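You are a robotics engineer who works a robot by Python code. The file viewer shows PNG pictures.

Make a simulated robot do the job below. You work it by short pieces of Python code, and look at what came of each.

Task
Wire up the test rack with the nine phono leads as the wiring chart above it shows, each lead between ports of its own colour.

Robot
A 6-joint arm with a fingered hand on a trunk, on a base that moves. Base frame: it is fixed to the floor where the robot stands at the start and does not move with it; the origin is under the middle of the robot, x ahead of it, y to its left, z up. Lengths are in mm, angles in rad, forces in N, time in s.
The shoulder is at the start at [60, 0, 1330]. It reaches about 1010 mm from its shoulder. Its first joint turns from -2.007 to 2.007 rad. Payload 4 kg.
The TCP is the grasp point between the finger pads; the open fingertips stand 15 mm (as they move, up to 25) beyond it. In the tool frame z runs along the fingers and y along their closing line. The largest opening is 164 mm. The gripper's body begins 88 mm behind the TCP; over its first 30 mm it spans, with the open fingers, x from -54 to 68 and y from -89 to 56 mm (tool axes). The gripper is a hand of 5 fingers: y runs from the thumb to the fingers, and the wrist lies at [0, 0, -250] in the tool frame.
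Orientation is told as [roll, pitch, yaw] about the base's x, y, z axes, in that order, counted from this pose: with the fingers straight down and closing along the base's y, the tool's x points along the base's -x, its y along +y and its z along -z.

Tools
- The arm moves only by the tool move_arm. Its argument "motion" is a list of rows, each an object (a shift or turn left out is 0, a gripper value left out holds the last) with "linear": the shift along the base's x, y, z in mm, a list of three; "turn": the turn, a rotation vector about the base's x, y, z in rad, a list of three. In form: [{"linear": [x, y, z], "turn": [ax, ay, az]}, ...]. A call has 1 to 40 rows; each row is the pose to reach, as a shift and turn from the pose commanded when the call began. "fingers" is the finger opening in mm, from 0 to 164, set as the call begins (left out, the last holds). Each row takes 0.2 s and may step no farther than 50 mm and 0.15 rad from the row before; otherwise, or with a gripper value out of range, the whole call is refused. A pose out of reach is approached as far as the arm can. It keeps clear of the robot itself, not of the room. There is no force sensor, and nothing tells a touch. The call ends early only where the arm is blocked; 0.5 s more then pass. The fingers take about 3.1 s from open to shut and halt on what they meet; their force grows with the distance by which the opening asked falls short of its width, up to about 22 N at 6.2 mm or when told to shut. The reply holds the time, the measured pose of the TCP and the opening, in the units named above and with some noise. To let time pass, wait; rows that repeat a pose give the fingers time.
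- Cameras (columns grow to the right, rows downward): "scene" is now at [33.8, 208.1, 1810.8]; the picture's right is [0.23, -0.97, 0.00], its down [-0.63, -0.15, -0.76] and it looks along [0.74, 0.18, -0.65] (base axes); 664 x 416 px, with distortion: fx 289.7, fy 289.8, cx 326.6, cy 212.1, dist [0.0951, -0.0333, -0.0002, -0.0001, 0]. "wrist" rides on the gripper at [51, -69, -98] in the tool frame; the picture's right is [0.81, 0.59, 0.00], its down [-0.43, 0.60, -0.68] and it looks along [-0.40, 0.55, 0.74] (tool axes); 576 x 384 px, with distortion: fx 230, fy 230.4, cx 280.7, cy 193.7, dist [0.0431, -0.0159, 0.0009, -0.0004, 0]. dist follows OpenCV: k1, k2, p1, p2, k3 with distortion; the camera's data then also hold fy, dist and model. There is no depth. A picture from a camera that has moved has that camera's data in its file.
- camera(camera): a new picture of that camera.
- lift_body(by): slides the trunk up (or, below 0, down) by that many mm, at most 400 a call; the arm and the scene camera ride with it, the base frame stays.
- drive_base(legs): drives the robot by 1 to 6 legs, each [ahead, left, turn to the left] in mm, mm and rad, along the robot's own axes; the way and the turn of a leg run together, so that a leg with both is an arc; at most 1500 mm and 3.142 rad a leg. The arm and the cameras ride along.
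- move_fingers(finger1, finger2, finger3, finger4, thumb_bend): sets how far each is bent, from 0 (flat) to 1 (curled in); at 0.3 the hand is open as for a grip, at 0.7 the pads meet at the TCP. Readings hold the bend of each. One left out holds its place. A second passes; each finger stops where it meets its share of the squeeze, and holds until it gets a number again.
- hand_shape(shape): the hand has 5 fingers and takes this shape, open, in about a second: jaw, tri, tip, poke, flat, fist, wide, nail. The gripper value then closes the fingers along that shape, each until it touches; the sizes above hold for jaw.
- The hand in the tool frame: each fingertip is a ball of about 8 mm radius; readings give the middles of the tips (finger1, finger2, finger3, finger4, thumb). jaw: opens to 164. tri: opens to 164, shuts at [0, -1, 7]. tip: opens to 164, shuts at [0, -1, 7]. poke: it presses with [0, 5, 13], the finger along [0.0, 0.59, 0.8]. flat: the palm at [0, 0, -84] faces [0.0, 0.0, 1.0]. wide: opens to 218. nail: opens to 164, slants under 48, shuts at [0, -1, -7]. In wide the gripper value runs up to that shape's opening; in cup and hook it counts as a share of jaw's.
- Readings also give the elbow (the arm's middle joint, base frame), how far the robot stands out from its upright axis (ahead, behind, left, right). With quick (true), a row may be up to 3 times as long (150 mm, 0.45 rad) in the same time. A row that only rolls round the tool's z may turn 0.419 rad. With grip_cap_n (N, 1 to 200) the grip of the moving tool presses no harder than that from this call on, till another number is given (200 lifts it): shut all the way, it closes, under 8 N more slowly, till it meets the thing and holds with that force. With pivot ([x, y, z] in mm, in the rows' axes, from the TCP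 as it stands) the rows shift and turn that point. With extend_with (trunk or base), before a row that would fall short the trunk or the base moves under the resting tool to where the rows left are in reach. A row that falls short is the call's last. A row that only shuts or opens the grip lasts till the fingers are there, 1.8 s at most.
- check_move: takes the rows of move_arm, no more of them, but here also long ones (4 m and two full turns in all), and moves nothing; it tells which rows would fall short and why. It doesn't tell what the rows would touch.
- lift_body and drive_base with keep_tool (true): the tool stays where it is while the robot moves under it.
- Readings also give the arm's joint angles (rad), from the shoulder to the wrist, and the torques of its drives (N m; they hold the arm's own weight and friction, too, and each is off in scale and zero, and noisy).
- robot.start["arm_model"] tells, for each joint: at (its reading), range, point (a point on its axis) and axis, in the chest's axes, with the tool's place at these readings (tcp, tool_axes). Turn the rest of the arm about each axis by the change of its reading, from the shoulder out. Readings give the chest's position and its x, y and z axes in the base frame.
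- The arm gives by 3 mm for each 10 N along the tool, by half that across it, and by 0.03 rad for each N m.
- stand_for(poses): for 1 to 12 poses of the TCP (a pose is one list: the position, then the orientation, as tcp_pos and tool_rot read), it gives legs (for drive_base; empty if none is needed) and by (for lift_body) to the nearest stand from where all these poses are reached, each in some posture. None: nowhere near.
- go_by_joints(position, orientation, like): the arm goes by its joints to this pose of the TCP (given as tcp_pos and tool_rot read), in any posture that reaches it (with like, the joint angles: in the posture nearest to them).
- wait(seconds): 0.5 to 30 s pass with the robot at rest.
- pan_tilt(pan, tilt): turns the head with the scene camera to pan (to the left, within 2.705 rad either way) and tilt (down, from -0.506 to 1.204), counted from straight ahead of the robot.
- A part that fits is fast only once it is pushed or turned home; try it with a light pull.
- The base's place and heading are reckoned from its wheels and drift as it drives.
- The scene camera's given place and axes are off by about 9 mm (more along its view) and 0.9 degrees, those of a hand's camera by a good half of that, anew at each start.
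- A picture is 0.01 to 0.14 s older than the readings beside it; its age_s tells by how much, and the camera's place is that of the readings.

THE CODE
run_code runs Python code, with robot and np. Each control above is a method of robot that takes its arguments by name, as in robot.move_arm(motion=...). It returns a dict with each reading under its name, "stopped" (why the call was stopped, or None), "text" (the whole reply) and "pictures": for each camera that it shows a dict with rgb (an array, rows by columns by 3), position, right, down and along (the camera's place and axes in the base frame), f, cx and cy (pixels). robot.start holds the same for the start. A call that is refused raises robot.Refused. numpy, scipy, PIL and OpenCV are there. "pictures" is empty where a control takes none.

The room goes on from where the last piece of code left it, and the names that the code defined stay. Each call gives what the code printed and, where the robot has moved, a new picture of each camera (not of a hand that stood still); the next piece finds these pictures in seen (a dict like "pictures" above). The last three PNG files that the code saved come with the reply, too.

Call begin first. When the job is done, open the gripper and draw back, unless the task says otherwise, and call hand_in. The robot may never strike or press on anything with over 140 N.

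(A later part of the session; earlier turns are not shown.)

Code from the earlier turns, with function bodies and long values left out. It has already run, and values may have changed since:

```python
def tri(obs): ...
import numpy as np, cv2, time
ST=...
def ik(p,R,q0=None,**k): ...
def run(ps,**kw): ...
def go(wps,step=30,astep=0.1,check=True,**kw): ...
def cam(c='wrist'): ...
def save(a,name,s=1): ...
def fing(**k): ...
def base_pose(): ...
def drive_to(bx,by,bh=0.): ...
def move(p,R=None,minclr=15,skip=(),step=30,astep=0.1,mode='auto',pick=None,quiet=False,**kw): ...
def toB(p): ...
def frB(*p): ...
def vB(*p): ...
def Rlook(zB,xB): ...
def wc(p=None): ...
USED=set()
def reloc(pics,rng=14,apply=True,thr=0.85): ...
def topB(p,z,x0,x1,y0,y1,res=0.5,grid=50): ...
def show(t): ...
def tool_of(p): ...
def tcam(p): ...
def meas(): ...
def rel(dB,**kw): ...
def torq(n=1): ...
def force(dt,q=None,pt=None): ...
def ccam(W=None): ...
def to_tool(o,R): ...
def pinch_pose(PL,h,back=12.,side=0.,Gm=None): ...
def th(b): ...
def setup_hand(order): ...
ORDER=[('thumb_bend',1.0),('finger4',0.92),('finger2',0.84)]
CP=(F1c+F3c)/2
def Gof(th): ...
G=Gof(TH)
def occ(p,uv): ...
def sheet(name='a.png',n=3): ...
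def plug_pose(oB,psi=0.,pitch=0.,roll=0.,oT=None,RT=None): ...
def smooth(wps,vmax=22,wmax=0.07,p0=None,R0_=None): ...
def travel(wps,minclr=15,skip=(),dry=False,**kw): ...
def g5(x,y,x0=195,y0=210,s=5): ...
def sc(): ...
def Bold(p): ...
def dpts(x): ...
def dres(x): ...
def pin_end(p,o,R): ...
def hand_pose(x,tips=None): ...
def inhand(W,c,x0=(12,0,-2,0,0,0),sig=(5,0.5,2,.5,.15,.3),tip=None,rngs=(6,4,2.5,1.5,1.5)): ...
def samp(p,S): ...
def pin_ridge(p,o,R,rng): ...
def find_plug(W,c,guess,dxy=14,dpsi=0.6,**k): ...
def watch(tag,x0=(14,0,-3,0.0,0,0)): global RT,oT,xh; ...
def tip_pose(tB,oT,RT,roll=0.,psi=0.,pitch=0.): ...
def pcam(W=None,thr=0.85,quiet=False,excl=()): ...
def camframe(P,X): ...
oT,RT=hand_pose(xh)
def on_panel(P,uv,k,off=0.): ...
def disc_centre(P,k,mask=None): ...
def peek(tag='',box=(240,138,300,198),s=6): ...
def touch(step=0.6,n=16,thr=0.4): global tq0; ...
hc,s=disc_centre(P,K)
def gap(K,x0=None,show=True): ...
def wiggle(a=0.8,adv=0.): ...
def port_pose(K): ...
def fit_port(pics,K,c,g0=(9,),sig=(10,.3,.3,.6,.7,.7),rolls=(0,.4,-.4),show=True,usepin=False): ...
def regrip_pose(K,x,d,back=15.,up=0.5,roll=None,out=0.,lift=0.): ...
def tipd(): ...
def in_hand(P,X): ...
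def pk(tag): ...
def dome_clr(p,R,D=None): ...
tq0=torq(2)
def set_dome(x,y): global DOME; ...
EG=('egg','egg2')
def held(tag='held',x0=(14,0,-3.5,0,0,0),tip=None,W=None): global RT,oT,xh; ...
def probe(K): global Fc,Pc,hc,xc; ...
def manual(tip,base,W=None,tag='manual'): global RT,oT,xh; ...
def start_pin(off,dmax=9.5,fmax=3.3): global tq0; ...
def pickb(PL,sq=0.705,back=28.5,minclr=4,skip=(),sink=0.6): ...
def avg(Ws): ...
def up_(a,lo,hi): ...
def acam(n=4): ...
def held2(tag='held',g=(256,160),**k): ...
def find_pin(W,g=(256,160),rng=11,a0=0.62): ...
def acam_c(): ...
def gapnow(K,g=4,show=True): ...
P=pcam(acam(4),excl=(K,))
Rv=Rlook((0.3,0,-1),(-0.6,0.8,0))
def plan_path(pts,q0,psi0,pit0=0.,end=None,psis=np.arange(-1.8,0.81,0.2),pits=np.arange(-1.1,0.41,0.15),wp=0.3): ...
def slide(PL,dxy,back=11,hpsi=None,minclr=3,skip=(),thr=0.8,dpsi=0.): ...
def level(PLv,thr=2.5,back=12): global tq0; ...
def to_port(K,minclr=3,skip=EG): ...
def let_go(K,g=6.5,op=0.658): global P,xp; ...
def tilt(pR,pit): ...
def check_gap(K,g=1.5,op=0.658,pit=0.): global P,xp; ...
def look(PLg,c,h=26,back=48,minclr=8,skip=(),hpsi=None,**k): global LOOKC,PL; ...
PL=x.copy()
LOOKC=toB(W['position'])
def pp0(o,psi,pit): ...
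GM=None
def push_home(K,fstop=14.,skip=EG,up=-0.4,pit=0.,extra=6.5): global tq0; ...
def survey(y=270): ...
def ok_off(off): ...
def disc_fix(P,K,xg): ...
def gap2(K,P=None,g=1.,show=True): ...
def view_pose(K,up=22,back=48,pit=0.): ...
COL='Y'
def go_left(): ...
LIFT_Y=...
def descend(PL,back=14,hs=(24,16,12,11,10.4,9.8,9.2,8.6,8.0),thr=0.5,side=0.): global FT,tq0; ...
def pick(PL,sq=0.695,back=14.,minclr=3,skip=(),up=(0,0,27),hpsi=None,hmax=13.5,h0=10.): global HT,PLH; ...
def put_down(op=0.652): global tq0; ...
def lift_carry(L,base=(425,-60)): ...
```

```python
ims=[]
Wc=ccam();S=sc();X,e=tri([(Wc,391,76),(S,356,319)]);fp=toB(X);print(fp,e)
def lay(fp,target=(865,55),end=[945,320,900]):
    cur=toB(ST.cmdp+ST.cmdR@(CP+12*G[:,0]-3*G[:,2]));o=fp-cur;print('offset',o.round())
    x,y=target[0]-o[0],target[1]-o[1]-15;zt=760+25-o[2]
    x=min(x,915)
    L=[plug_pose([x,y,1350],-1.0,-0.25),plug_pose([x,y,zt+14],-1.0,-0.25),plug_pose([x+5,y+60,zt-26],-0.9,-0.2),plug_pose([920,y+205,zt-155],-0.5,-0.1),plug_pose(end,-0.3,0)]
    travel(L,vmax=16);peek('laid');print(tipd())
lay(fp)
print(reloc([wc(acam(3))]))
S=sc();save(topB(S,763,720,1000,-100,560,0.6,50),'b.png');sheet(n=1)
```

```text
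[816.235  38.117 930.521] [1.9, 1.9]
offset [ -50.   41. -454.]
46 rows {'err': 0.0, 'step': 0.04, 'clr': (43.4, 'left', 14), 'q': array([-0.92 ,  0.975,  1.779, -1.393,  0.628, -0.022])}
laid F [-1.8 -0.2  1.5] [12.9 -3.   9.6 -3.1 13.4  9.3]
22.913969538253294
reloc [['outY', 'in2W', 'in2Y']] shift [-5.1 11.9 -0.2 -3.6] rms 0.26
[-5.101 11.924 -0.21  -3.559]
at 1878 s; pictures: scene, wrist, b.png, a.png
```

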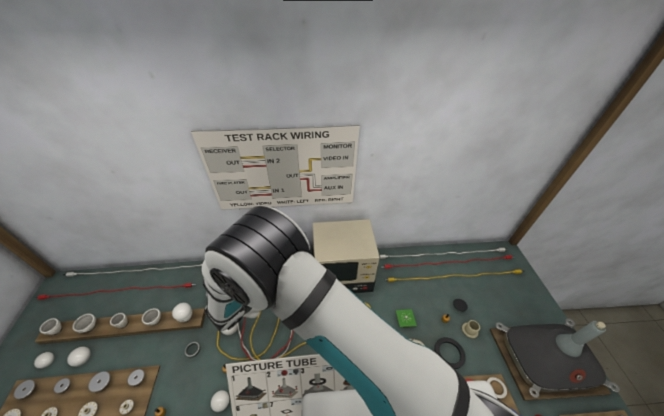

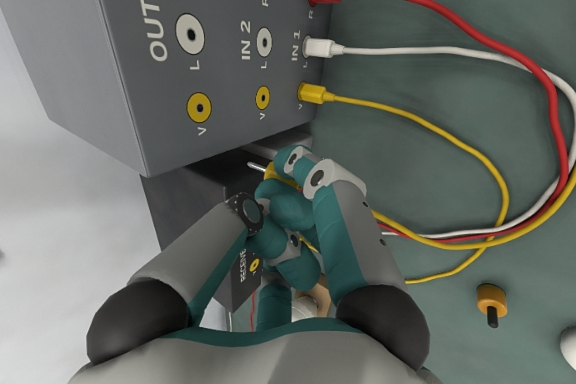

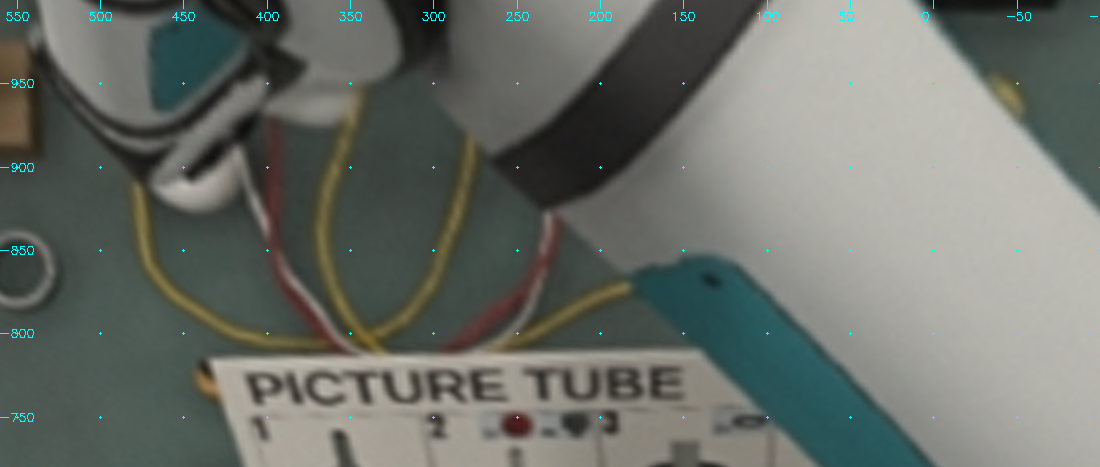

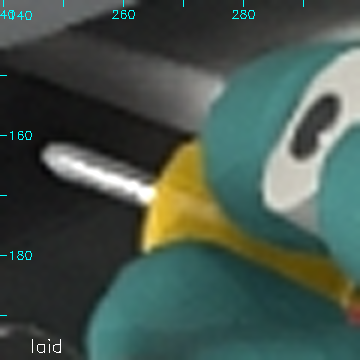

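```python
ims=[]
travel([plug_pose([942,333,795],-0.33,0)],minclr=5,vmax=12)
level([940,333,-0.33],thr=2.0)
held2(g=(253,159));sheet(n=2)
print('pitch/yaw',G.T@RT[:,0])
```

```text
15 rows {'err': 0.0, 'step': 0.03, 'clr': (21.0, 'sign', 'arm'), 'q': array([-0.964,  1.263,  1.532, -1.384,  0.647,  0.059])}
[(17, [0.0, 0.0, 0.2]), (14, [1.2, -0.2, 1.6]), (13, [-0.0, -0.0, -0.3]), (12, [-0.3, 0.1, 0.3]), (11.3, [0.1, 0.2, -0.1]), (10.6, [-0.3, 0.1, 0.4]), (10, [-0.0, 0.0, -0.1]), (9.4, [0.1, 0.1, -0.1]), (8.8, [0.1, 0.0, -0.1]), (8.2, [-0.2, 0.1, 0.2]), (7.6, [-0.1, 0.1, -0.0])]
pressed F [-0.1  0.1 -0. ] [  6.6  -5.2   5.5 -13.7   3.5   6.2]
tipd 20.3
pin [241.5 157.5] {'s': 0.057, 'amp': 0.116, 'rms': 3.17, 'ang': -0.4}
held [ 33.53  -0.33 -12.84   0.44   0.51  -1.31] [16.02  0.03 -3.69 -0.01 -0.08 -0.09] {'n': 27, 'inl': 22, 'med': 0.21, 'pin': 0, 'po': np.float64(0.0)} tip px [241.5 156.5]
pitch/yaw [ 0.79   0.482 -0.379]
at 1898 s; pictures: scene, wrist, a.png
```

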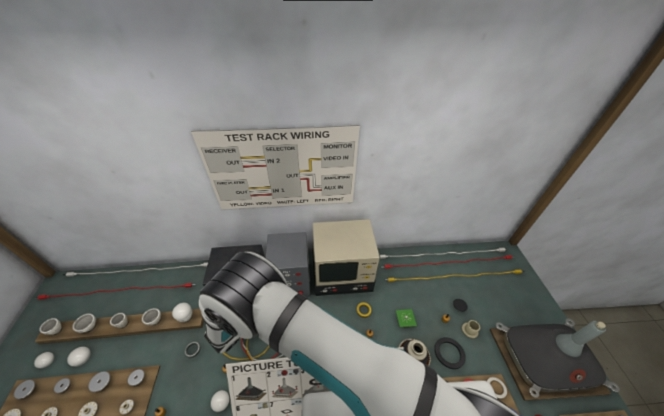

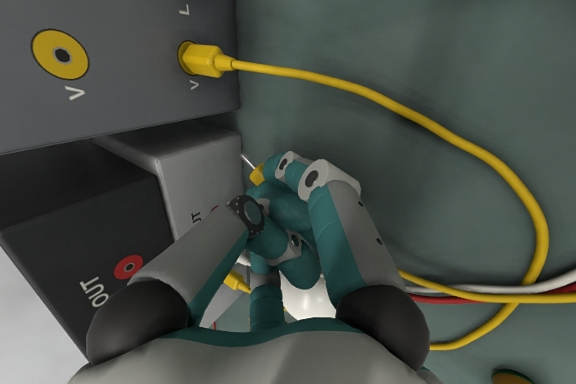

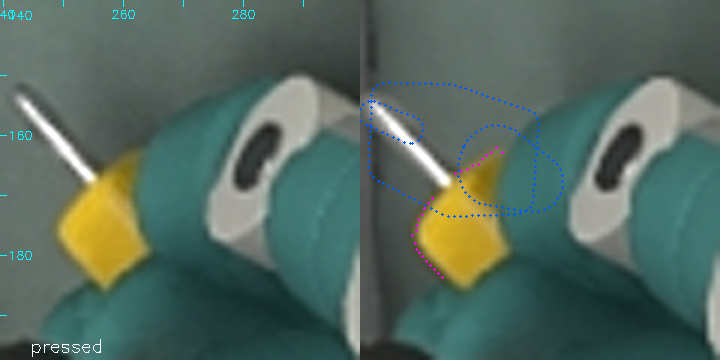

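```python
ims=[]
c=toB(ST.cmdp+ST.cmdR@CP);rel([0,0,760+8.5-c[2]],step=5);fing(finger1=0.675,finger3=0.675);fing(finger1=0.652,finger3=0.652);pk('open');rel([0,0,25],step=6)
fing(finger1=0.62,finger3=0.62);fing(finger1=0.652,finger3=0.652);show('re')
x,inf=look([946,333,-0.45],'Y',h=30,back=40,hpsi=-0.5,minclr=4);sheet(n=2)
```

```text
open F [0.1 0.9 5. ] [ 17.4  -6.    5.7 -12.6  15.5   6.5]
re [0.65, 0.78, 0.65, 0.89, 1.0] [[16.5, -6.0, 7.0], [-2.4, -2.8, -5.8], [-11.3, 14.6, 7.0], [16.2, 3.8, -26.2], [0.3, 29.9, -43.5]]
plug [946.37 328.54  -0.53] {'n': 70, 'inl': 70, 'med': 0.09, 'pin': 0, 'po': np.float64(0.0), 's': 0.53}
at 1905 s; pictures: scene, wrist, a.png
```

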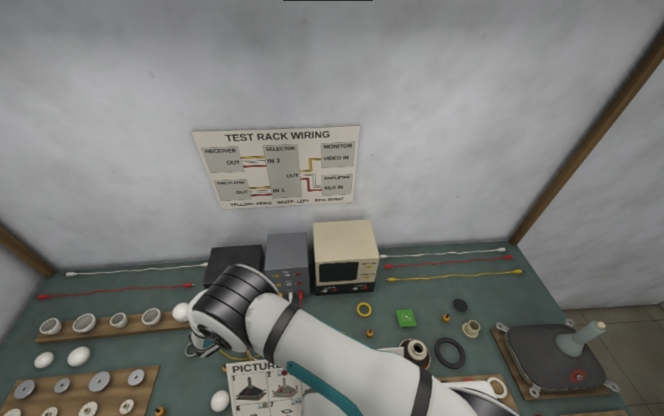

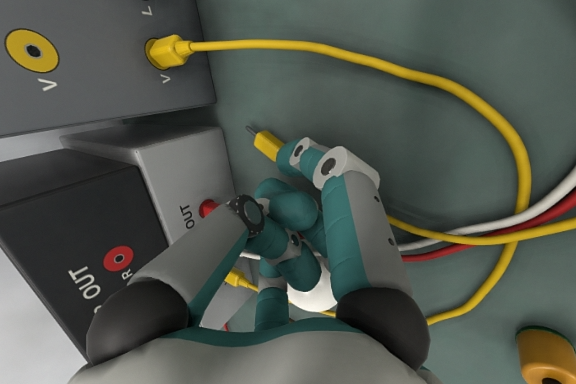

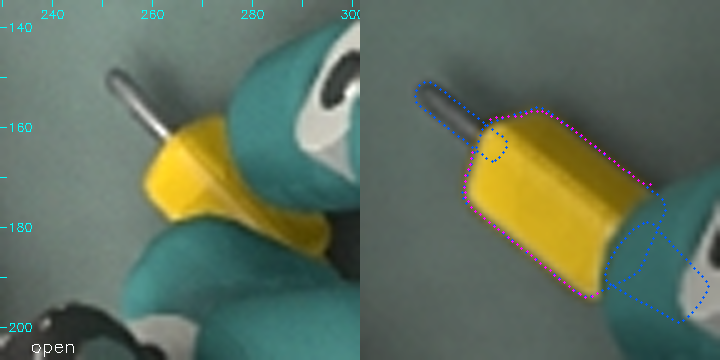

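```python
ims=[];fing(finger1=0.652,finger3=0.658)
pick(PL,hpsi=-0.47,skip=EG,up=(-6,0,24));held2(g=(254,158));sheet(n=4)
print('pitch/yaw',G.T@RT[:,0])
```

```text
touch at 10.4 [-0.7 -0.1  2.3]
down F [-1.   0.1  2.4] [ 15.   -3.1   5.7 -10.8  13.2   5.7]
before shut [0.5 0.4 1.6]
shut F [-1.5 -0.1  5.2] [12.8 -3.2  7.5 -7.7 10.7  8.2]
up F [-0.1  0.2  0.4] [15.6 -2.3  9.  -2.5 12.5  7.3]
tipd 23.4
pin [256.1 162.1] {'s': 0.09, 'amp': 0.11, 'rms': 0.67, 'ang': 0.46}
held [12.53 -0.04 -3.86  0.17  0.08 -0.12] [14.19 -0.03 -3.62  0.07  0.14  0.  ] {'n': 12, 'inl': 12, 'med': 0.13, 'pin': 0, 'po': np.float64(0.0)} tip px [257.6 162.8]
pitch/yaw [0.987 0.143 0.066]
at 1926 s; pictures: scene, wrist, a.png
```

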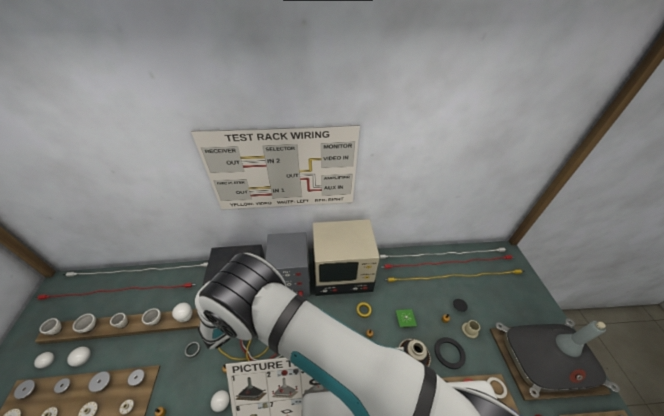

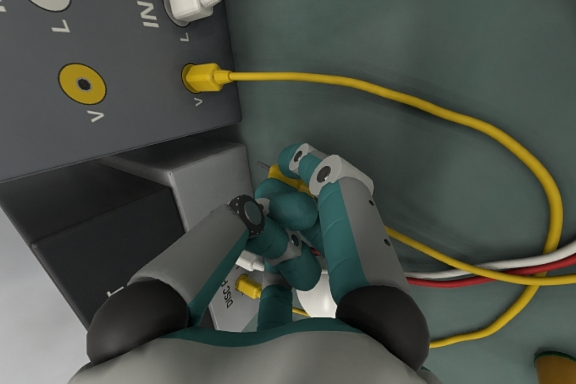

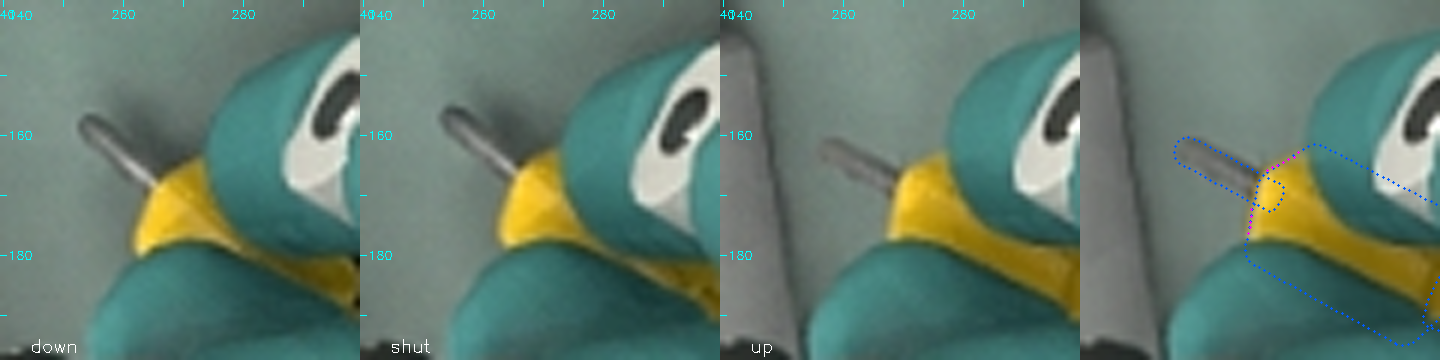

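```python
ims=[];K='recY'
travel([tip_pose([955,335,850],oT,RT,psi=-0.35),tip_pose([965,400,885],oT,RT,psi=-0.1),tip_pose([974,458,875],oT,RT)],minclr=4,skip=EG,vmax=10)
peek('there');show('t');to_port(K);off=probe(K);sheet(n=2)
```

```text
24 rows {'err': 0.0, 'step': 0.03, 'clr': (29.8, 'sign', 'arm'), 'q': array([-1.014,  1.184,  1.317, -1.022,  0.648, -0.505])}
there F [-0.6 -1.1 -0.8] [15.6 -2.3  9.  -2.3 14.4  6.9]
t [0.65, 0.78, 0.68, 0.89, 1.0] [[15.6, -2.3, 9.0], [-2.4, -2.8, -5.8], [-2.3, 14.4, 6.9], [16.1, 4.9, -26.2], [0.0, 30.0, -45.5]]
pnp ['recR', 'recW', 'recY'] [-1.9 -1.9 -1.2 -0.2  0.2 -0.3] res 0.07
contact after 4.8 [-1.11 -0.11  0.22]
disc [ 0.  -0.2  0.1] 0.84 tip px [258.1 163.1] offset [-1.7  1.8  6.8] model [-1.9  1.   8. ]
at 1942 s; pictures: scene, wrist, a.png
```

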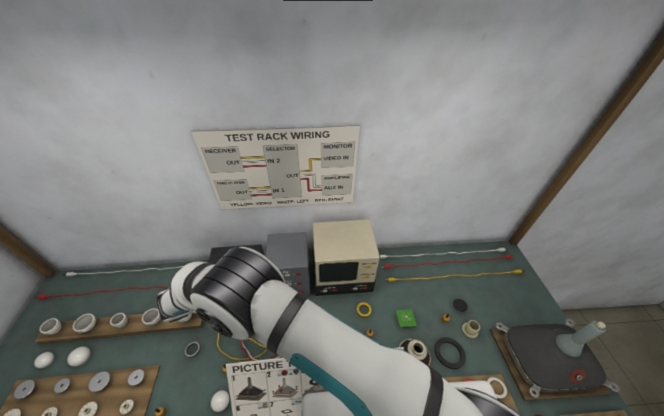

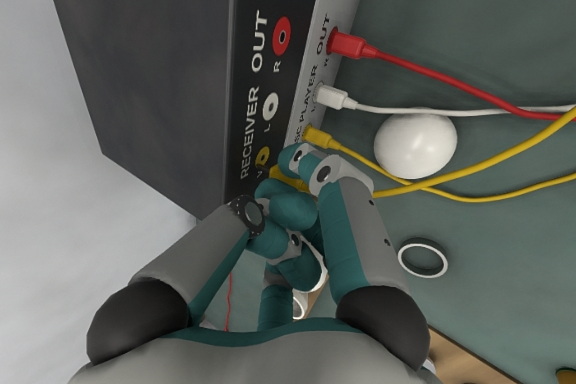

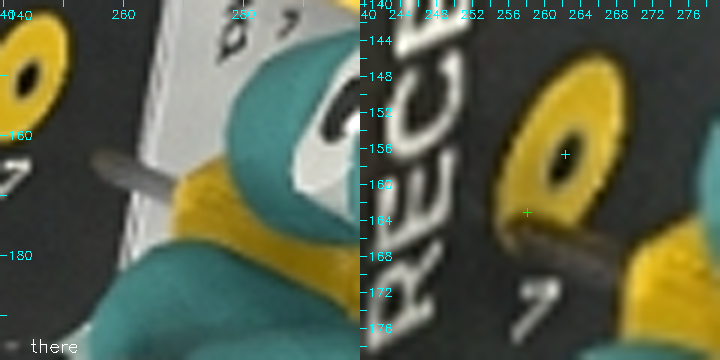

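```python
ims=[]
def off_at(u,v):
    o=on_panel(Pc,(u,v),K,1.65)-hc;print('offset',o.round(1));return o
off=off_at(257,165)
d,F=start_pin(off,dmax=9.5,fmax=3.8)
if d>6 and tipd()>20.5: let_go(K)
sheet(n=4)
```

```text
offset [-1.7  2.9  7.9]
2.2 F [-0.2 -0.2  0. ] [15.6 -2.3  9.  -2.3 14.4  6.9]
5.2 F [-2.4  0.1  0.7] [16.7 -2.9  9.3 -0.8 14.2  5.8]
7.2 F [-0.1 -0.3 -0.3] [14.8 -1.9  7.4 -2.4 15.9  7.3]
9.2 F [-1.9 -0.2  0.4] [15.1 -1.7  8.3 -1.5 16.6  7.8]
-0.2:[ 0.1 -0.1 -0.3] 1.0:[-0.4 -0.1 -0.3] 2.2:[-0.2 -0.2  0. ] 3.2:[ 0.2 -0.1 -0.1] 4.2:[-1.1 -0.5 -0. ] 5.2:[-2.4  0.1  0.7] 5.7:[-3.6  0.1  0.9] 6.2:[ 0.8 -0.2 -0.7] 7.2:[-0.1 -0.3 -0.3] 8.2:[-2.5 -0.1  0.4] 8.7:[-2.4 -0.8  0.5] 9.2:[-1.6 -0.2 -0.3] 10.2:[-2.8 -0.1  0.5]
10.2 F [-2.8 -0.1  0.5] [15.1 -1.7  8.3 -1.5 16.6  6.5]
open F [ 0.2 -0.1 -0.1] [ 16.2  -5.9   7.5 -10.8  14.6   7.3]
pnp ['recR', 'recW'] [-3.1 -1.1 -1.2 -0.   0.2 -0.2] res 0.02
gap fit [11.55  0.05  0.04 -0.24 -1.56 -0.99] {'n': 62, 'inl': 36, 'med': 0.46, 'pin': 0, 'po': np.float64(0.0)} d [-3.1 -1.1 -1.2]
at 1979 s; pictures: scene, wrist, a.png
```

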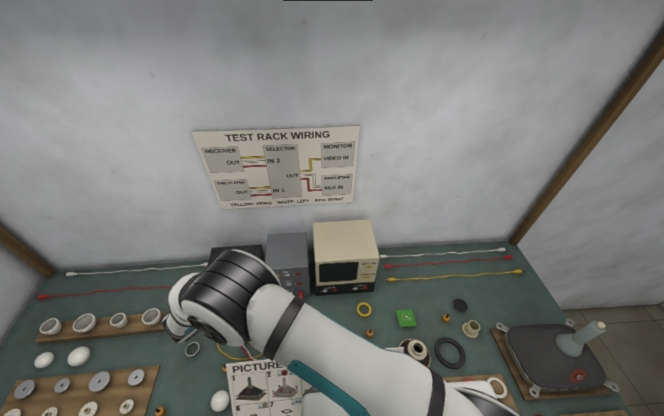

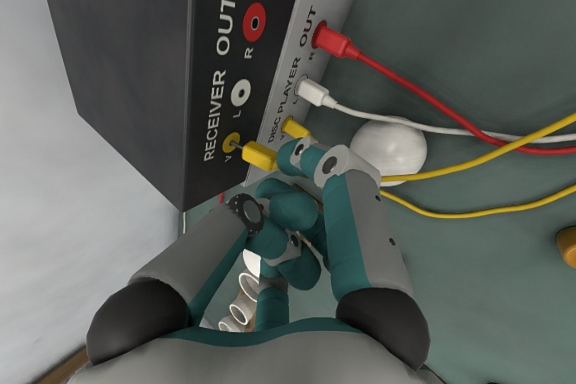

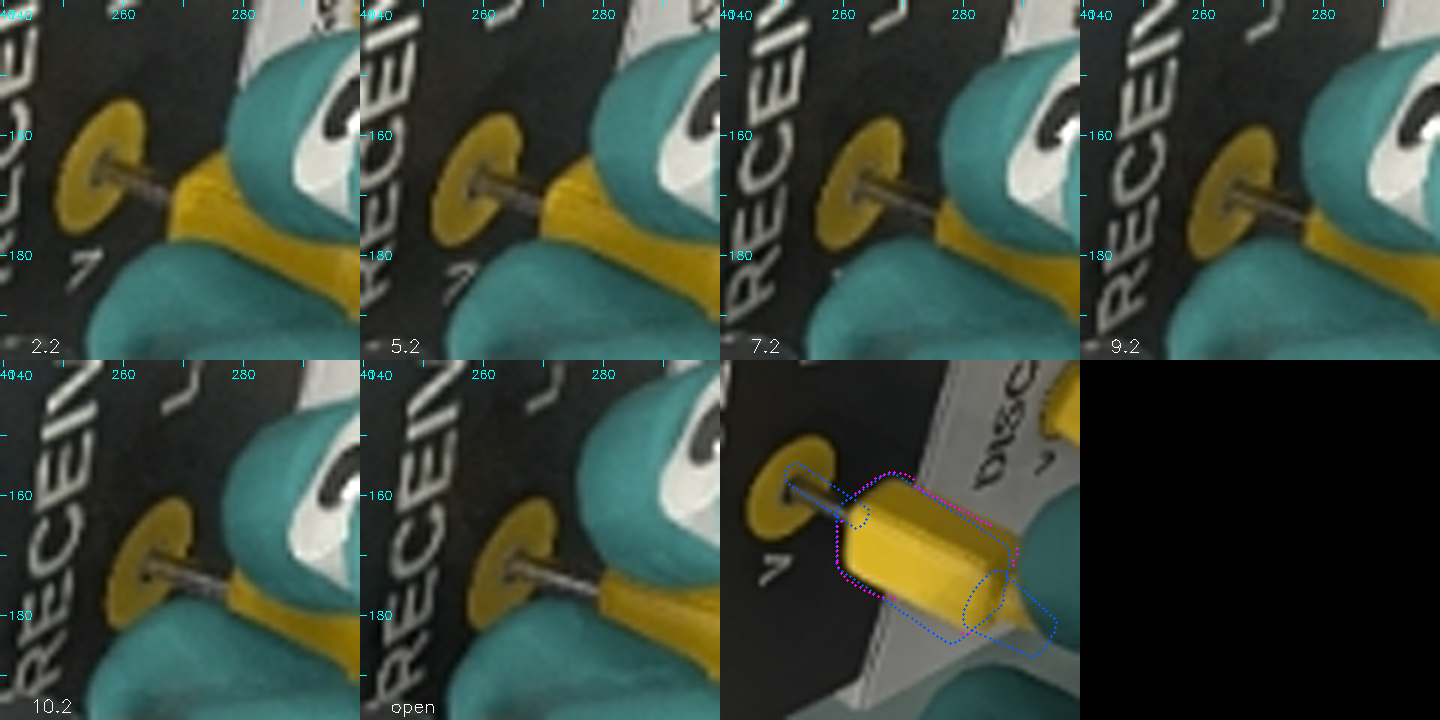

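```python
ims=[];P1=P
p0,R0=ST.cmdp.copy(),ST.cmdR.copy()
rel([-4,0,22],step=6);rel([0,25,10],step=8)
P2=pcam(acam(4),excl=tuple(USED)+(K,));P2['tips']=ST.tips
Q1,dx1,n1,_=disc_fix(P1,K,np.array([12,0,0,0,0,0.]));Q2,dx2,n2,_=disc_fix(P2,K,np.array([12,0,0,0,0,0.]));print(dx1,n1,dx2,n2)
xq,inf=fit_port([P1,P2],K,COL,g0=(12,),rolls=(0,.4,-.4),sig=(10,.3,.3,.6,.5,.5));print(xq.round(2),inf)
sheet(n=2)
```

```text
pnp ['recW'] [-1.1 -1.3 -1.   0.   0.3 -0.4] res 0.01
[-0.069  0.298  8.628] 77 [-0.136  0.359  8.527] 77
[10.76  0.08  0.23  0.04 -0.23  0.32] {'n': 149, 'inl': 129, 'med': 0.21, 'pin': 0, 'po': np.float64(0.0)}
at 1981 s; pictures: scene, wrist, a.png
```

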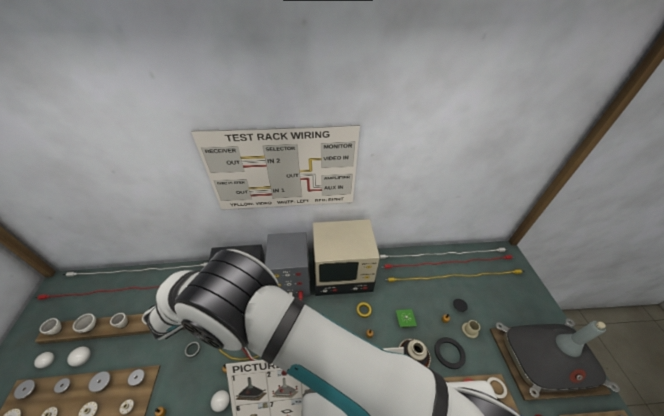

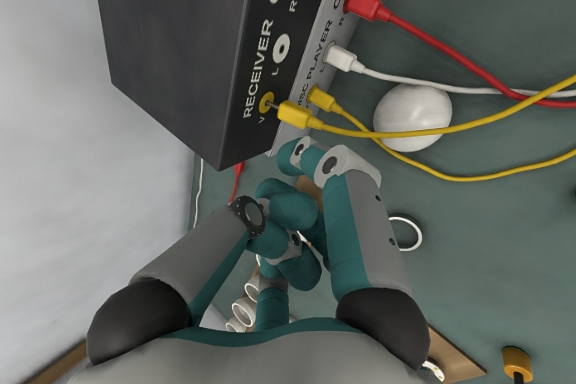

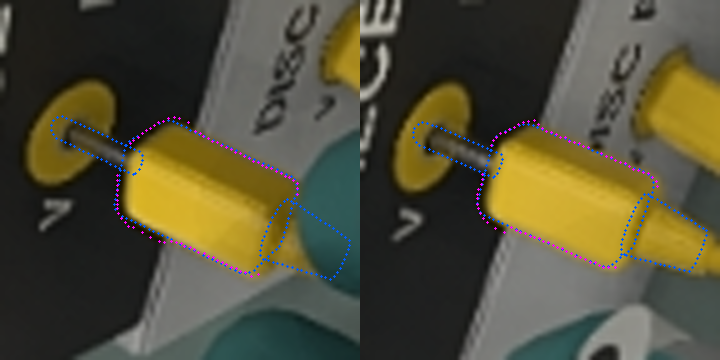

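```python
ims=[]
d_=(P1['d']+P2['d'])/2;xq[0]=11.5
o,Rp=port_pose(K)(xq*[1,1,1,0,1,1])
def hand_on(o,Rp,back,up,d):
    R=Rp@G.T;c=o-back*Rp[:,0]+up*Rp[:,2]-vB(d);return c-R@CP,R
fing(finger1=0.645,finger3=0.645)
move(*hand_on(o,Rp,13,22,d_),minclr=2,step=6,quiet=True);pk('above')
tq0=torq(2)
go([hand_on(o,Rp,13,1.5,d_)],step=4);torq();pk('at');sheet(n=2)
```

```text
above F [ 1.5  1.8 -2.4] [ 19.2  -5.6   7.4 -11.6  16.4   7.9]
at F [ 0.2  0.2 -0.3] [ 19.2  -5.6   7.4 -11.6  16.4   7.9]
at 1987 s; pictures: scene, wrist, a.png
```

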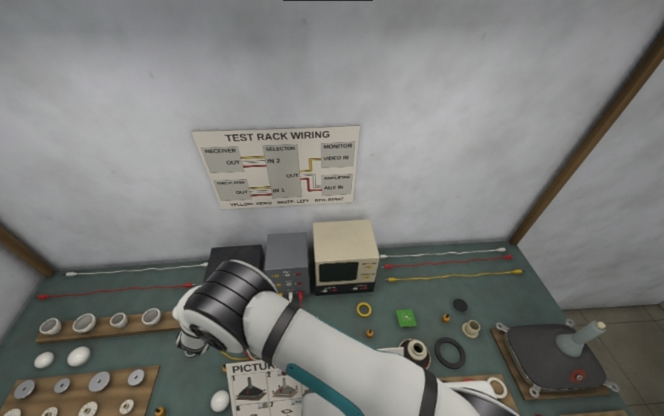

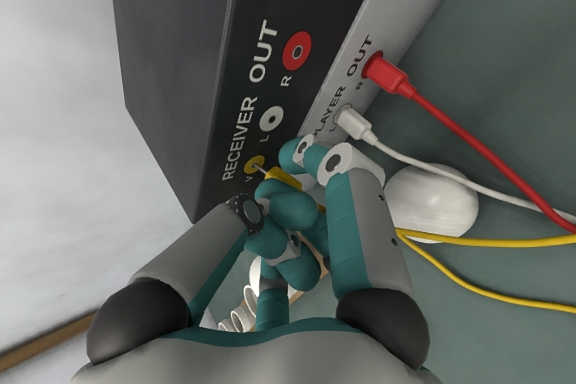

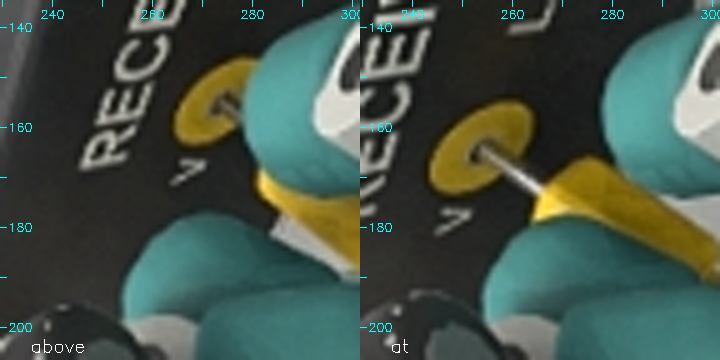

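```python
ims=[]
fing(finger1=0.668,finger3=0.668);pk('.668');fing(finger1=0.682,finger3=0.682);pk('.682');fing(finger1=0.695,finger3=0.695);torq();pk('.695');print(tipd())
ps=[]
for s in np.linspace(1,0,7)[1:]:
    xs=xq*[1,s,s,0,1,1];ps.append(hand_on(*port_pose(K)(xs),13,1.5,d_))
run(ps);torq();pk('level');print(tipd());sheet(n=4)
```

```text
.668 F [-0.  -0.  -0.1] [16.4 -5.3  6.5 -9.6 12.9  7. ]
.682 F [ 0.2  0.1 -0.4] [11.7 -4.   7.1 -6.8 10.   7. ]
.695 F [-0.   0.1 -0. ] [10.5 -3.4  6.6 -5.8  7.5  6.7]
19.608926538696604
level F [-0.3 -1.3  0.1] [10.5 -3.4  6.6 -5.8  7.5  6.7]
19.608926538696604
at 1992 s; pictures: scene, wrist, a.png
```

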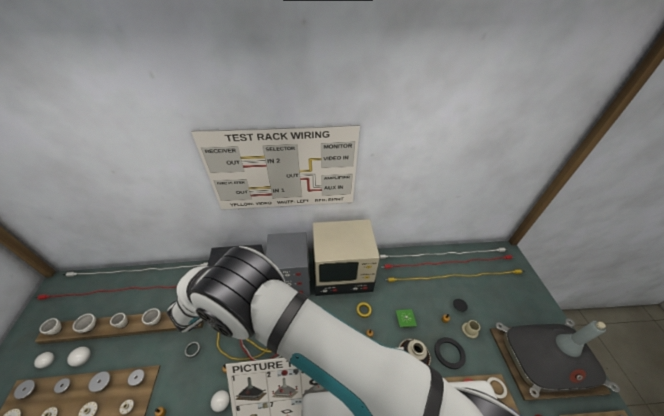

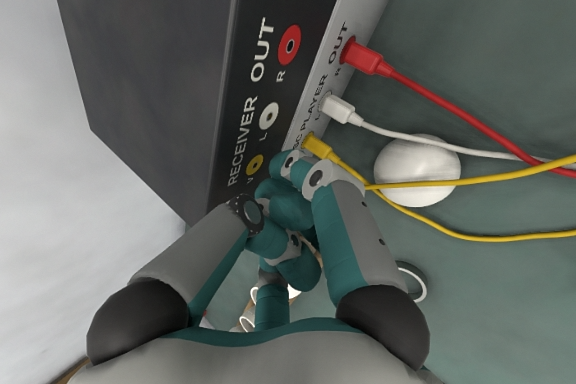

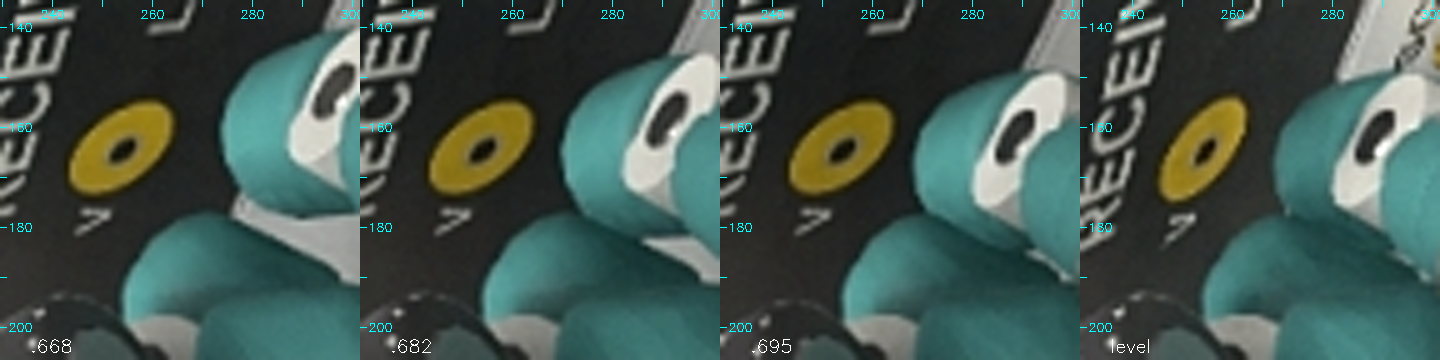

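```python
ims=[];fing(finger1=0.648,finger3=0.648)
rel([-25,0,30],step=10)
move(frB(905,440,960),Rlook((0.1,0,-1),(-0.8,-0.6,0)),minclr=8)
W1=ccam(acam(2));save(topB(W1,766,740,1000,330,600,0.3,20),'a.png')
```

```text
move [905. 440. 960.] {'err': 0.0, 'step': 0.2, 'clr': (46.8, 'left', 14), 'q': array([-0.882,  0.962,  1.405, -0.116,  0.713, -1.242])}
at 1996 s; pictures: scene, wrist, a.png
```

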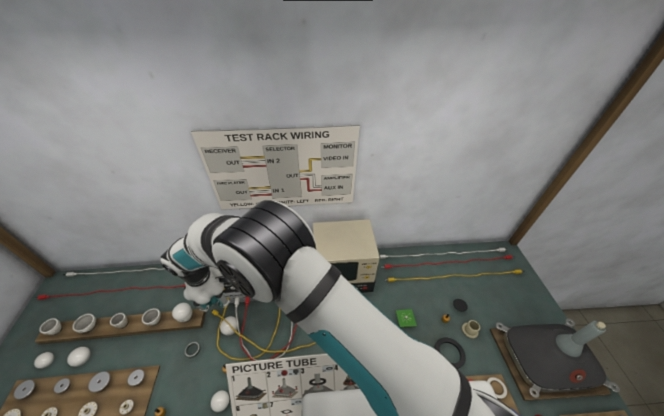

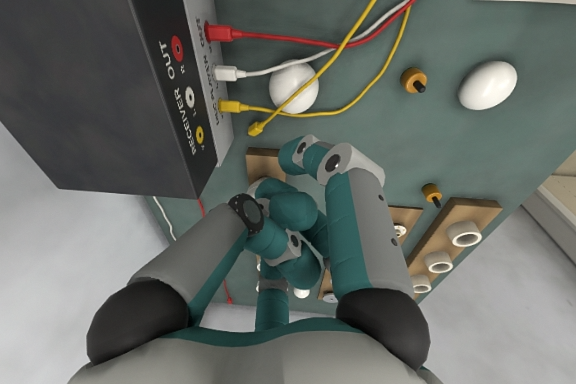

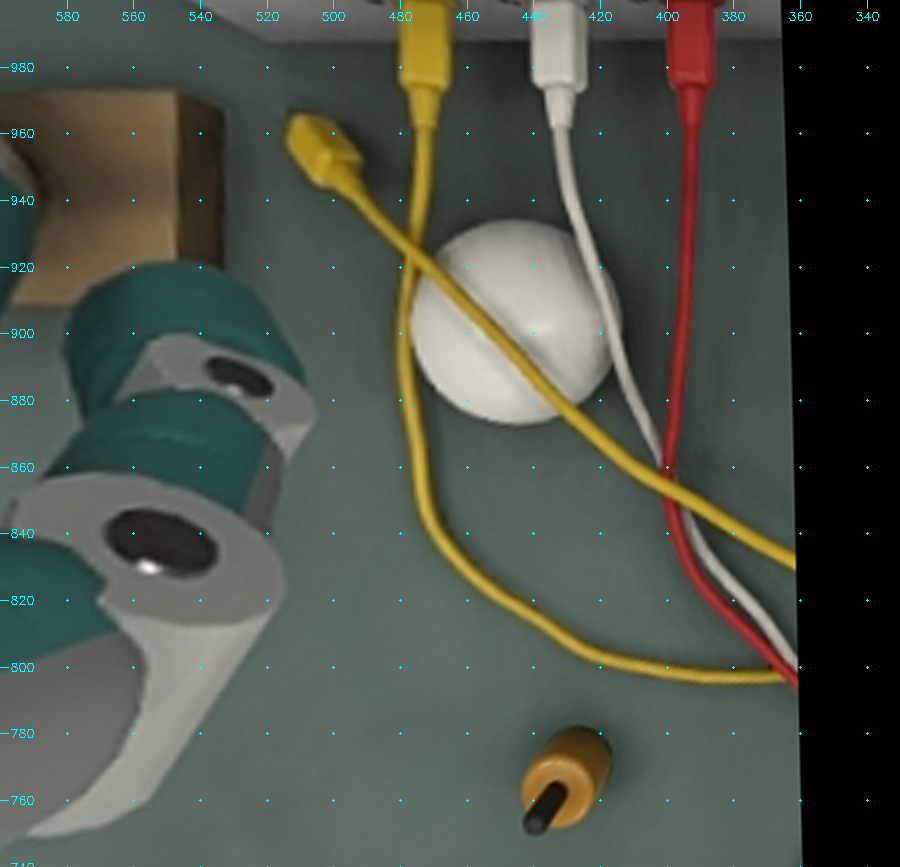

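```python
ims=[]
move(frB(860,270,1080),Rlook((-0.35,0,-1),(-0.6,0.8,0)),minclr=8,quiet=True)
show('before');setup_hand(ORDER)
W1=ccam(acam(2));save(topB(W1,764,720,1000,-60,560,0.5,50),'b.png')
print(reloc([wc(acam(3))],apply=False))
```

```text
before [0.64, 0.78, 0.64, 0.89, 1.0] [[18.8, -6.4, 6.3], [-2.4, -2.8, -5.8], [-12.0, 15.9, 6.9], [16.1, 4.9, -25.7], [-0.9, 30.6, -43.8]]
setup [0.64, 0.79, 0.64, 0.9, 1.0] [[19.1, -5.9, 5.2], [-4.0, -4.2, -7.9], [-11.7, 16.9, 7.1], [16.5, 4.0, -26.9], [-0.3, 28.8, -45.2]]
reloc [['auxW', 'tapW']] shift [0.3 2.  0.3 2.9] rms 0.08
[0.346 1.963 0.283 2.885]
at 2021 s; pictures: scene, wrist, b.png
```

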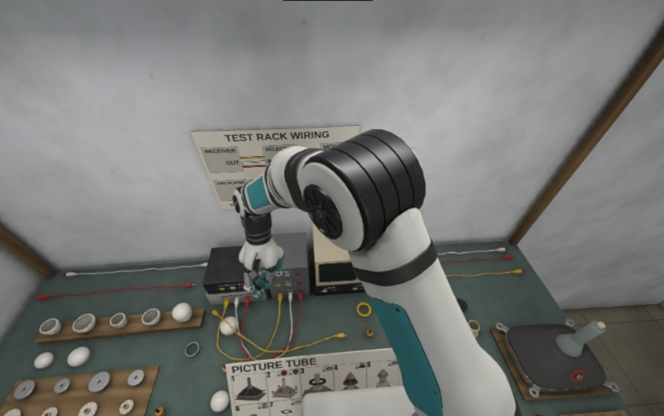

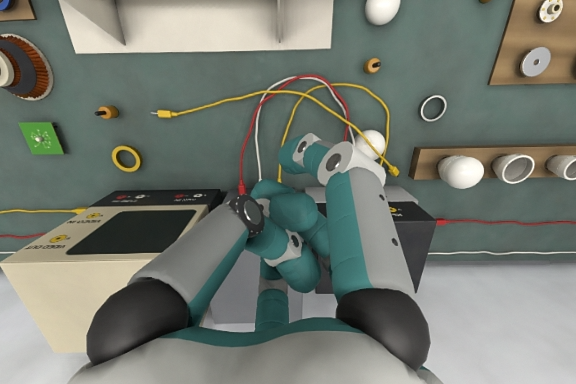

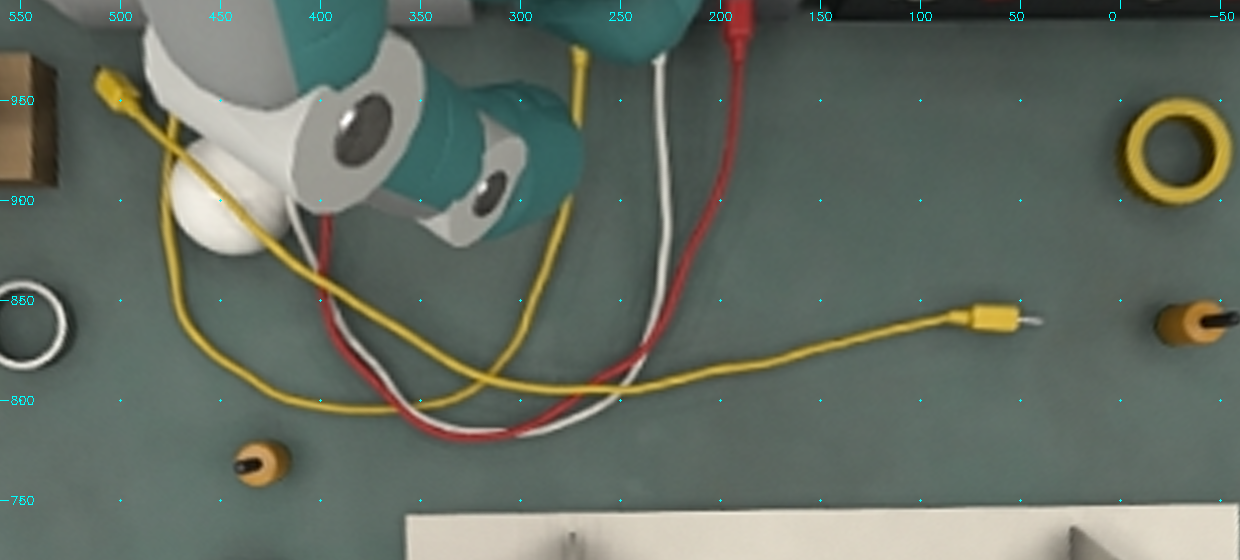

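```python
ims=[]
def pick(PL,sq=0.695,back=16.,minclr=3,skip=(),up=(0,0,27),hpsi=None,hmax=13.5,h0=10.,hc_=0.3):
    global PLH,HT
    def hp(PL):
        PLh=np.array(PL,float)
        if hpsi is not None:
            c=PLh[:2]-back*np.array([np.cos(PL[2]),np.sin(PL[2])]);PLh=np.r_[c+back*np.array([np.cos(hpsi),np.sin(hpsi)]),hpsi]
        return PLh
    PLh=hp(PL)
    move(*pinch_pose(PLh,26,back,Gm=GM),skip=('table',)+skip,minclr=minclr,quiet=True)
    hh=descend(PLh,back,hs=(24,17,14,13,12.2,11.6,11,10.4,9.8,9.2,8.6,8.0,7.4,6.8,6.2,5.6,5.0,4.4,3.8),thr=0.7);peek('down')
    if hh>hmax: raise RuntimeError('touched early')
    hh=hh+min(0.8,(FT[2]-0.8)/3.5)
    dz=hh-h0;sh=(np.array(PL[:2])-LOOKC[:2])*(-dz/(LOOKC[2]-766))
    if np.linalg.norm(sh)>0.9:
        go([pinch_pose(PLh,hh+2,back,Gm=GM)]);PLh=hp(np.array(PL)+[*sh,0]);go([pinch_pose(PLh,hh+2,back,Gm=GM)]);print('shift',sh.round(1))
    go([pinch_pose(PLh,hh+1.2,back,Gm=GM)]);fing(finger1=0.668,finger3=0.668);go([pinch_pose(PLh,hh+hc_,back,Gm=GM)]);torq();print('before shut',force(ST.tq-tq0).round(1))
    fing(finger1=sq,finger3=sq);peek('shut');PLH,HT=PLh,hh
    rel([up[0]*.1,up[1]*.1,3]);rel(up,step=6);torq();peek('up');print('tipd',round(tipd(),1))
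move(frB(900,150,1060),Rv,minclr=10,quiet=True);print(reloc([wc(acam(3))]),np.round(base_pose(),3))
PLg=[840,51,-1.62]
move(*pinch_pose(PLg,110,48),minclr=10)
look(PLg,'Y');pick(PL);held2();sheet(n=5)
print('pitch/yaw',G.T@RT[:,0])
```

```text
reloc [['outR', 'outW', 'outY', 'in2R', 'in2W', 'in2Y', 'recR', 'recW', 'recY', 'auxW', 'tapW', 'vidY', 'vidOut']] shift [2.2 0.4 1.4 5.5] rms 0.24
[2.196 0.421 1.393 5.505] [426.735 -42.972  -0.002]
move [842.4  99.4 877.9] {'err': 0.0, 'step': 0.09, 'clr': (36.4, 'sign', 4), 'q': array([-0.681,  1.015,  1.848, -0.642,  0.87 ,  0.356])}
plug [836.62  55.52  -1.6 ] {'n': 78, 'inl': 61, 'med': 0.18, 'pin': 0, 'po': np.float64(0.0), 's': 0.55}
touch at 9.8 [ 0.8 -0.3  0.7]
down F [ 0.6 -0.5  0.7] [ 19.9  -5.9   5.9 -11.8  16.7   5.9]
before shut [ 0.2 -0.1 -0. ]
shut F [-0.3  1.7  2.8] [12.3 -3.6  8.7 -7.6 10.4  9.7]
up F [-0.1  0.1  0.2] [12.5 -3.5  9.1 -7.4  9.6  8.7]
tipd 23.8
pin [249.1 154.2] {'s': 0.112, 'amp': 0.131, 'rms': 0.76, 'ang': 0.59}
held [16.23 -0.18 -4.39  0.08 -0.03 -0.16] [17.32 -0.34 -5.1   0.06 -0.01  0.17] {'n': 28, 'inl': 26, 'med': 0.26, 'pin': 0, 'po': np.float64(0.0)} tip px [250.5 155.2]
pitch/yaw [ 0.998 -0.017  0.057]
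at 2045 s; pictures: scene, wrist, a.png
```

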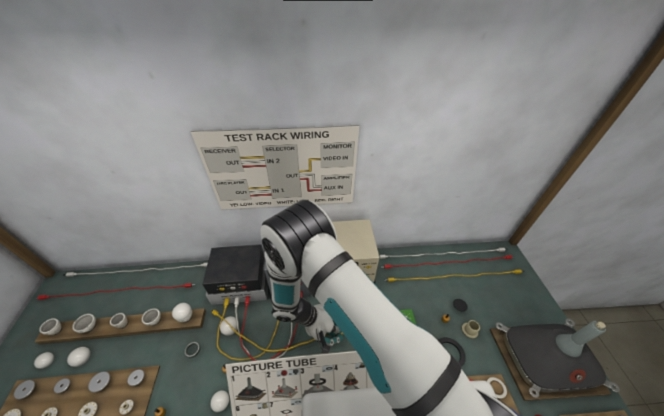

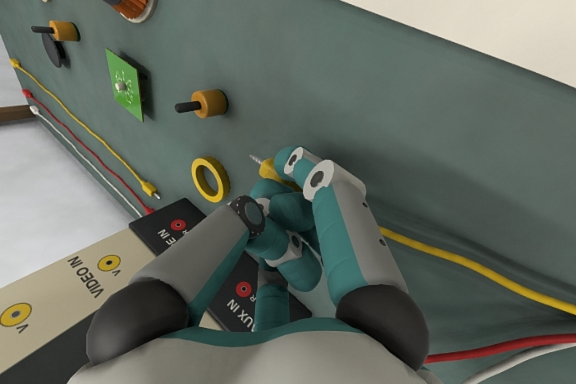

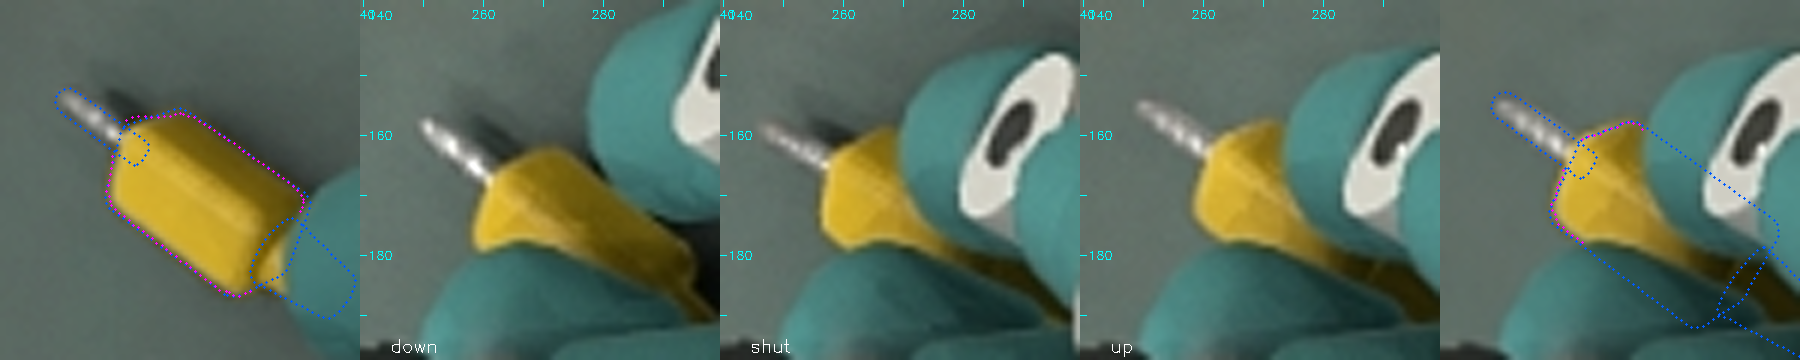

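```python
U=[plug_pose([850,80,900],-1.5,0),plug_pose([885,170,1060],-1.1,-0.05),plug_pose([920,300,1180],-0.7,-0.2),plug_pose([960,420,1250],-0.4,-0.35),plug_pose([965,440,1340],-0.3,-0.45),plug_pose([920,200,1350],-0.7,-0.35),plug_pose([905,0,1350],-1.0,-0.25)]
for n in range(2,8):travel(U[:n],dry=True,vmax=14,skip=('table',))
```

```text
26 rows {'err': 0.1, 'step': 0.04, 'clr': (30.7, 'sign', 4), 'q': array([-0.816,  0.535,  1.989, -0.707,  0.982, -0.083])}
39 rows {'err': 0.1, 'step': 0.04, 'clr': (30.7, 'sign', 4), 'q': array([-0.887,  0.422,  1.728, -0.535,  1.065, -0.643])}
49 rows {'err': 0.1, 'step': 0.05, 'clr': (30.7, 'sign', 4), 'q': array([-0.894,  0.6  ,  1.231, -0.318,  1.238, -1.123])}
56 rows {'err': 37.0, 'step': 0.06, 'clr': (30.7, 'sign', 4), 'q': array([-0.867,  0.667,  0.881, -0.196,  1.414, -1.341])}
73 rows {'err': 32.0, 'step': 0.07, 'clr': (30.7, 'sign', 4), 'q': array([-0.674,  0.083,  1.697, -0.317,  1.311, -1.063])}
88 rows {'err': 34.6, 'step': 0.08, 'clr': (30.7, 'sign', 4), 'q': array([-0.353, -0.163,  1.983, -0.424,  1.255, -1.039])}
at 2045 s; pictures: none, as the robot has not moved
```

```python
for psi,pit in ((-0.3,-0.2),(0,-0.1),(-0.5,-0.3),(0.2,0.0)):
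    p,R=plug_pose([960,430,1305],psi,pit);q,e=ik(p,R,np.array([-0.894,0.6,1.231,-0.318,1.238,-1.123]))[:2];print(psi,pit,q.round(2),round(e,1))
U=[plug_pose([850,80,900],-1.5,0),plug_pose([885,170,1060],-1.1,-0.05),plug_pose([925,300,1180],-0.6,-0.1),plug_pose([965,430,1250],-0.1,-0.1),plug_pose([968,440,1305],0,-0.1),plug_pose([940,220,1320],-0.5,-0.2),plug_pose([905,0,1330],-1.0,-0.25)]
for n in (5,7):travel(U[:n],dry=True,vmax=14,skip=('table',))
```

```text
-0.3 -0.2 [-0.96  0.54  1.22 -0.46  1.26 -1.14] 0.0
0 -0.1 [-0.96  0.41  1.46 -0.55  1.   -1.32] 0.0
-0.5 -0.3 [-0.93  0.63  1.05 -0.36  1.41 -1.03] 0.0
0.2 0.0 [-0.95  0.31  1.63 -0.64  0.79 -1.4 ] 0.0
54 rows {'err': 0.1, 'step': 0.06, 'clr': (30.6, 'sign', 4), 'q': array([-0.958,  0.445,  1.402, -0.54 ,  1.017, -1.329])}
85 rows {'err': 0.1, 'step': 0.06, 'clr': (30.7, 'sign', 4), 'q': array([-0.353, -0.153,  2.023, -0.431,  1.209, -1.017])}
at 2045 s; pictures: none, as the robot has not moved
```

```python
ims=[]
travel(U[:3],vmax=14,skip=('table',));peek('1180');assert tipd()>21
travel(U[3:5],vmax=8);peek('1305');print(tipd());sheet(n=2)
save(cam('scene')['rgb'][200:416,150:450],'s.png',4)
```

```text
39 rows {'err': 0.1, 'step': 0.04, 'clr': (30.7, 'sign', 4), 'q': array([-0.923,  0.414,  1.777, -0.67 ,  1.032, -0.612])}
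1180 F [-2.7 -2.2 -2.9] [13.3 -2.   9.5 -7.4  9.6  8.7]
31 rows {'err': 0.1, 'step': 0.03, 'clr': (136.6, 'lamp', 'arm'), 'q': array([-0.957,  0.45 ,  1.394, -0.537,  1.019, -1.333])}
1305 F [-0.9 -2.2 -5.8] [13.3 -2.   9.5 -6.8 10.   7.9]
23.464228092992958
at 2061 s; pictures: scene, wrist, a.png, s.png
```

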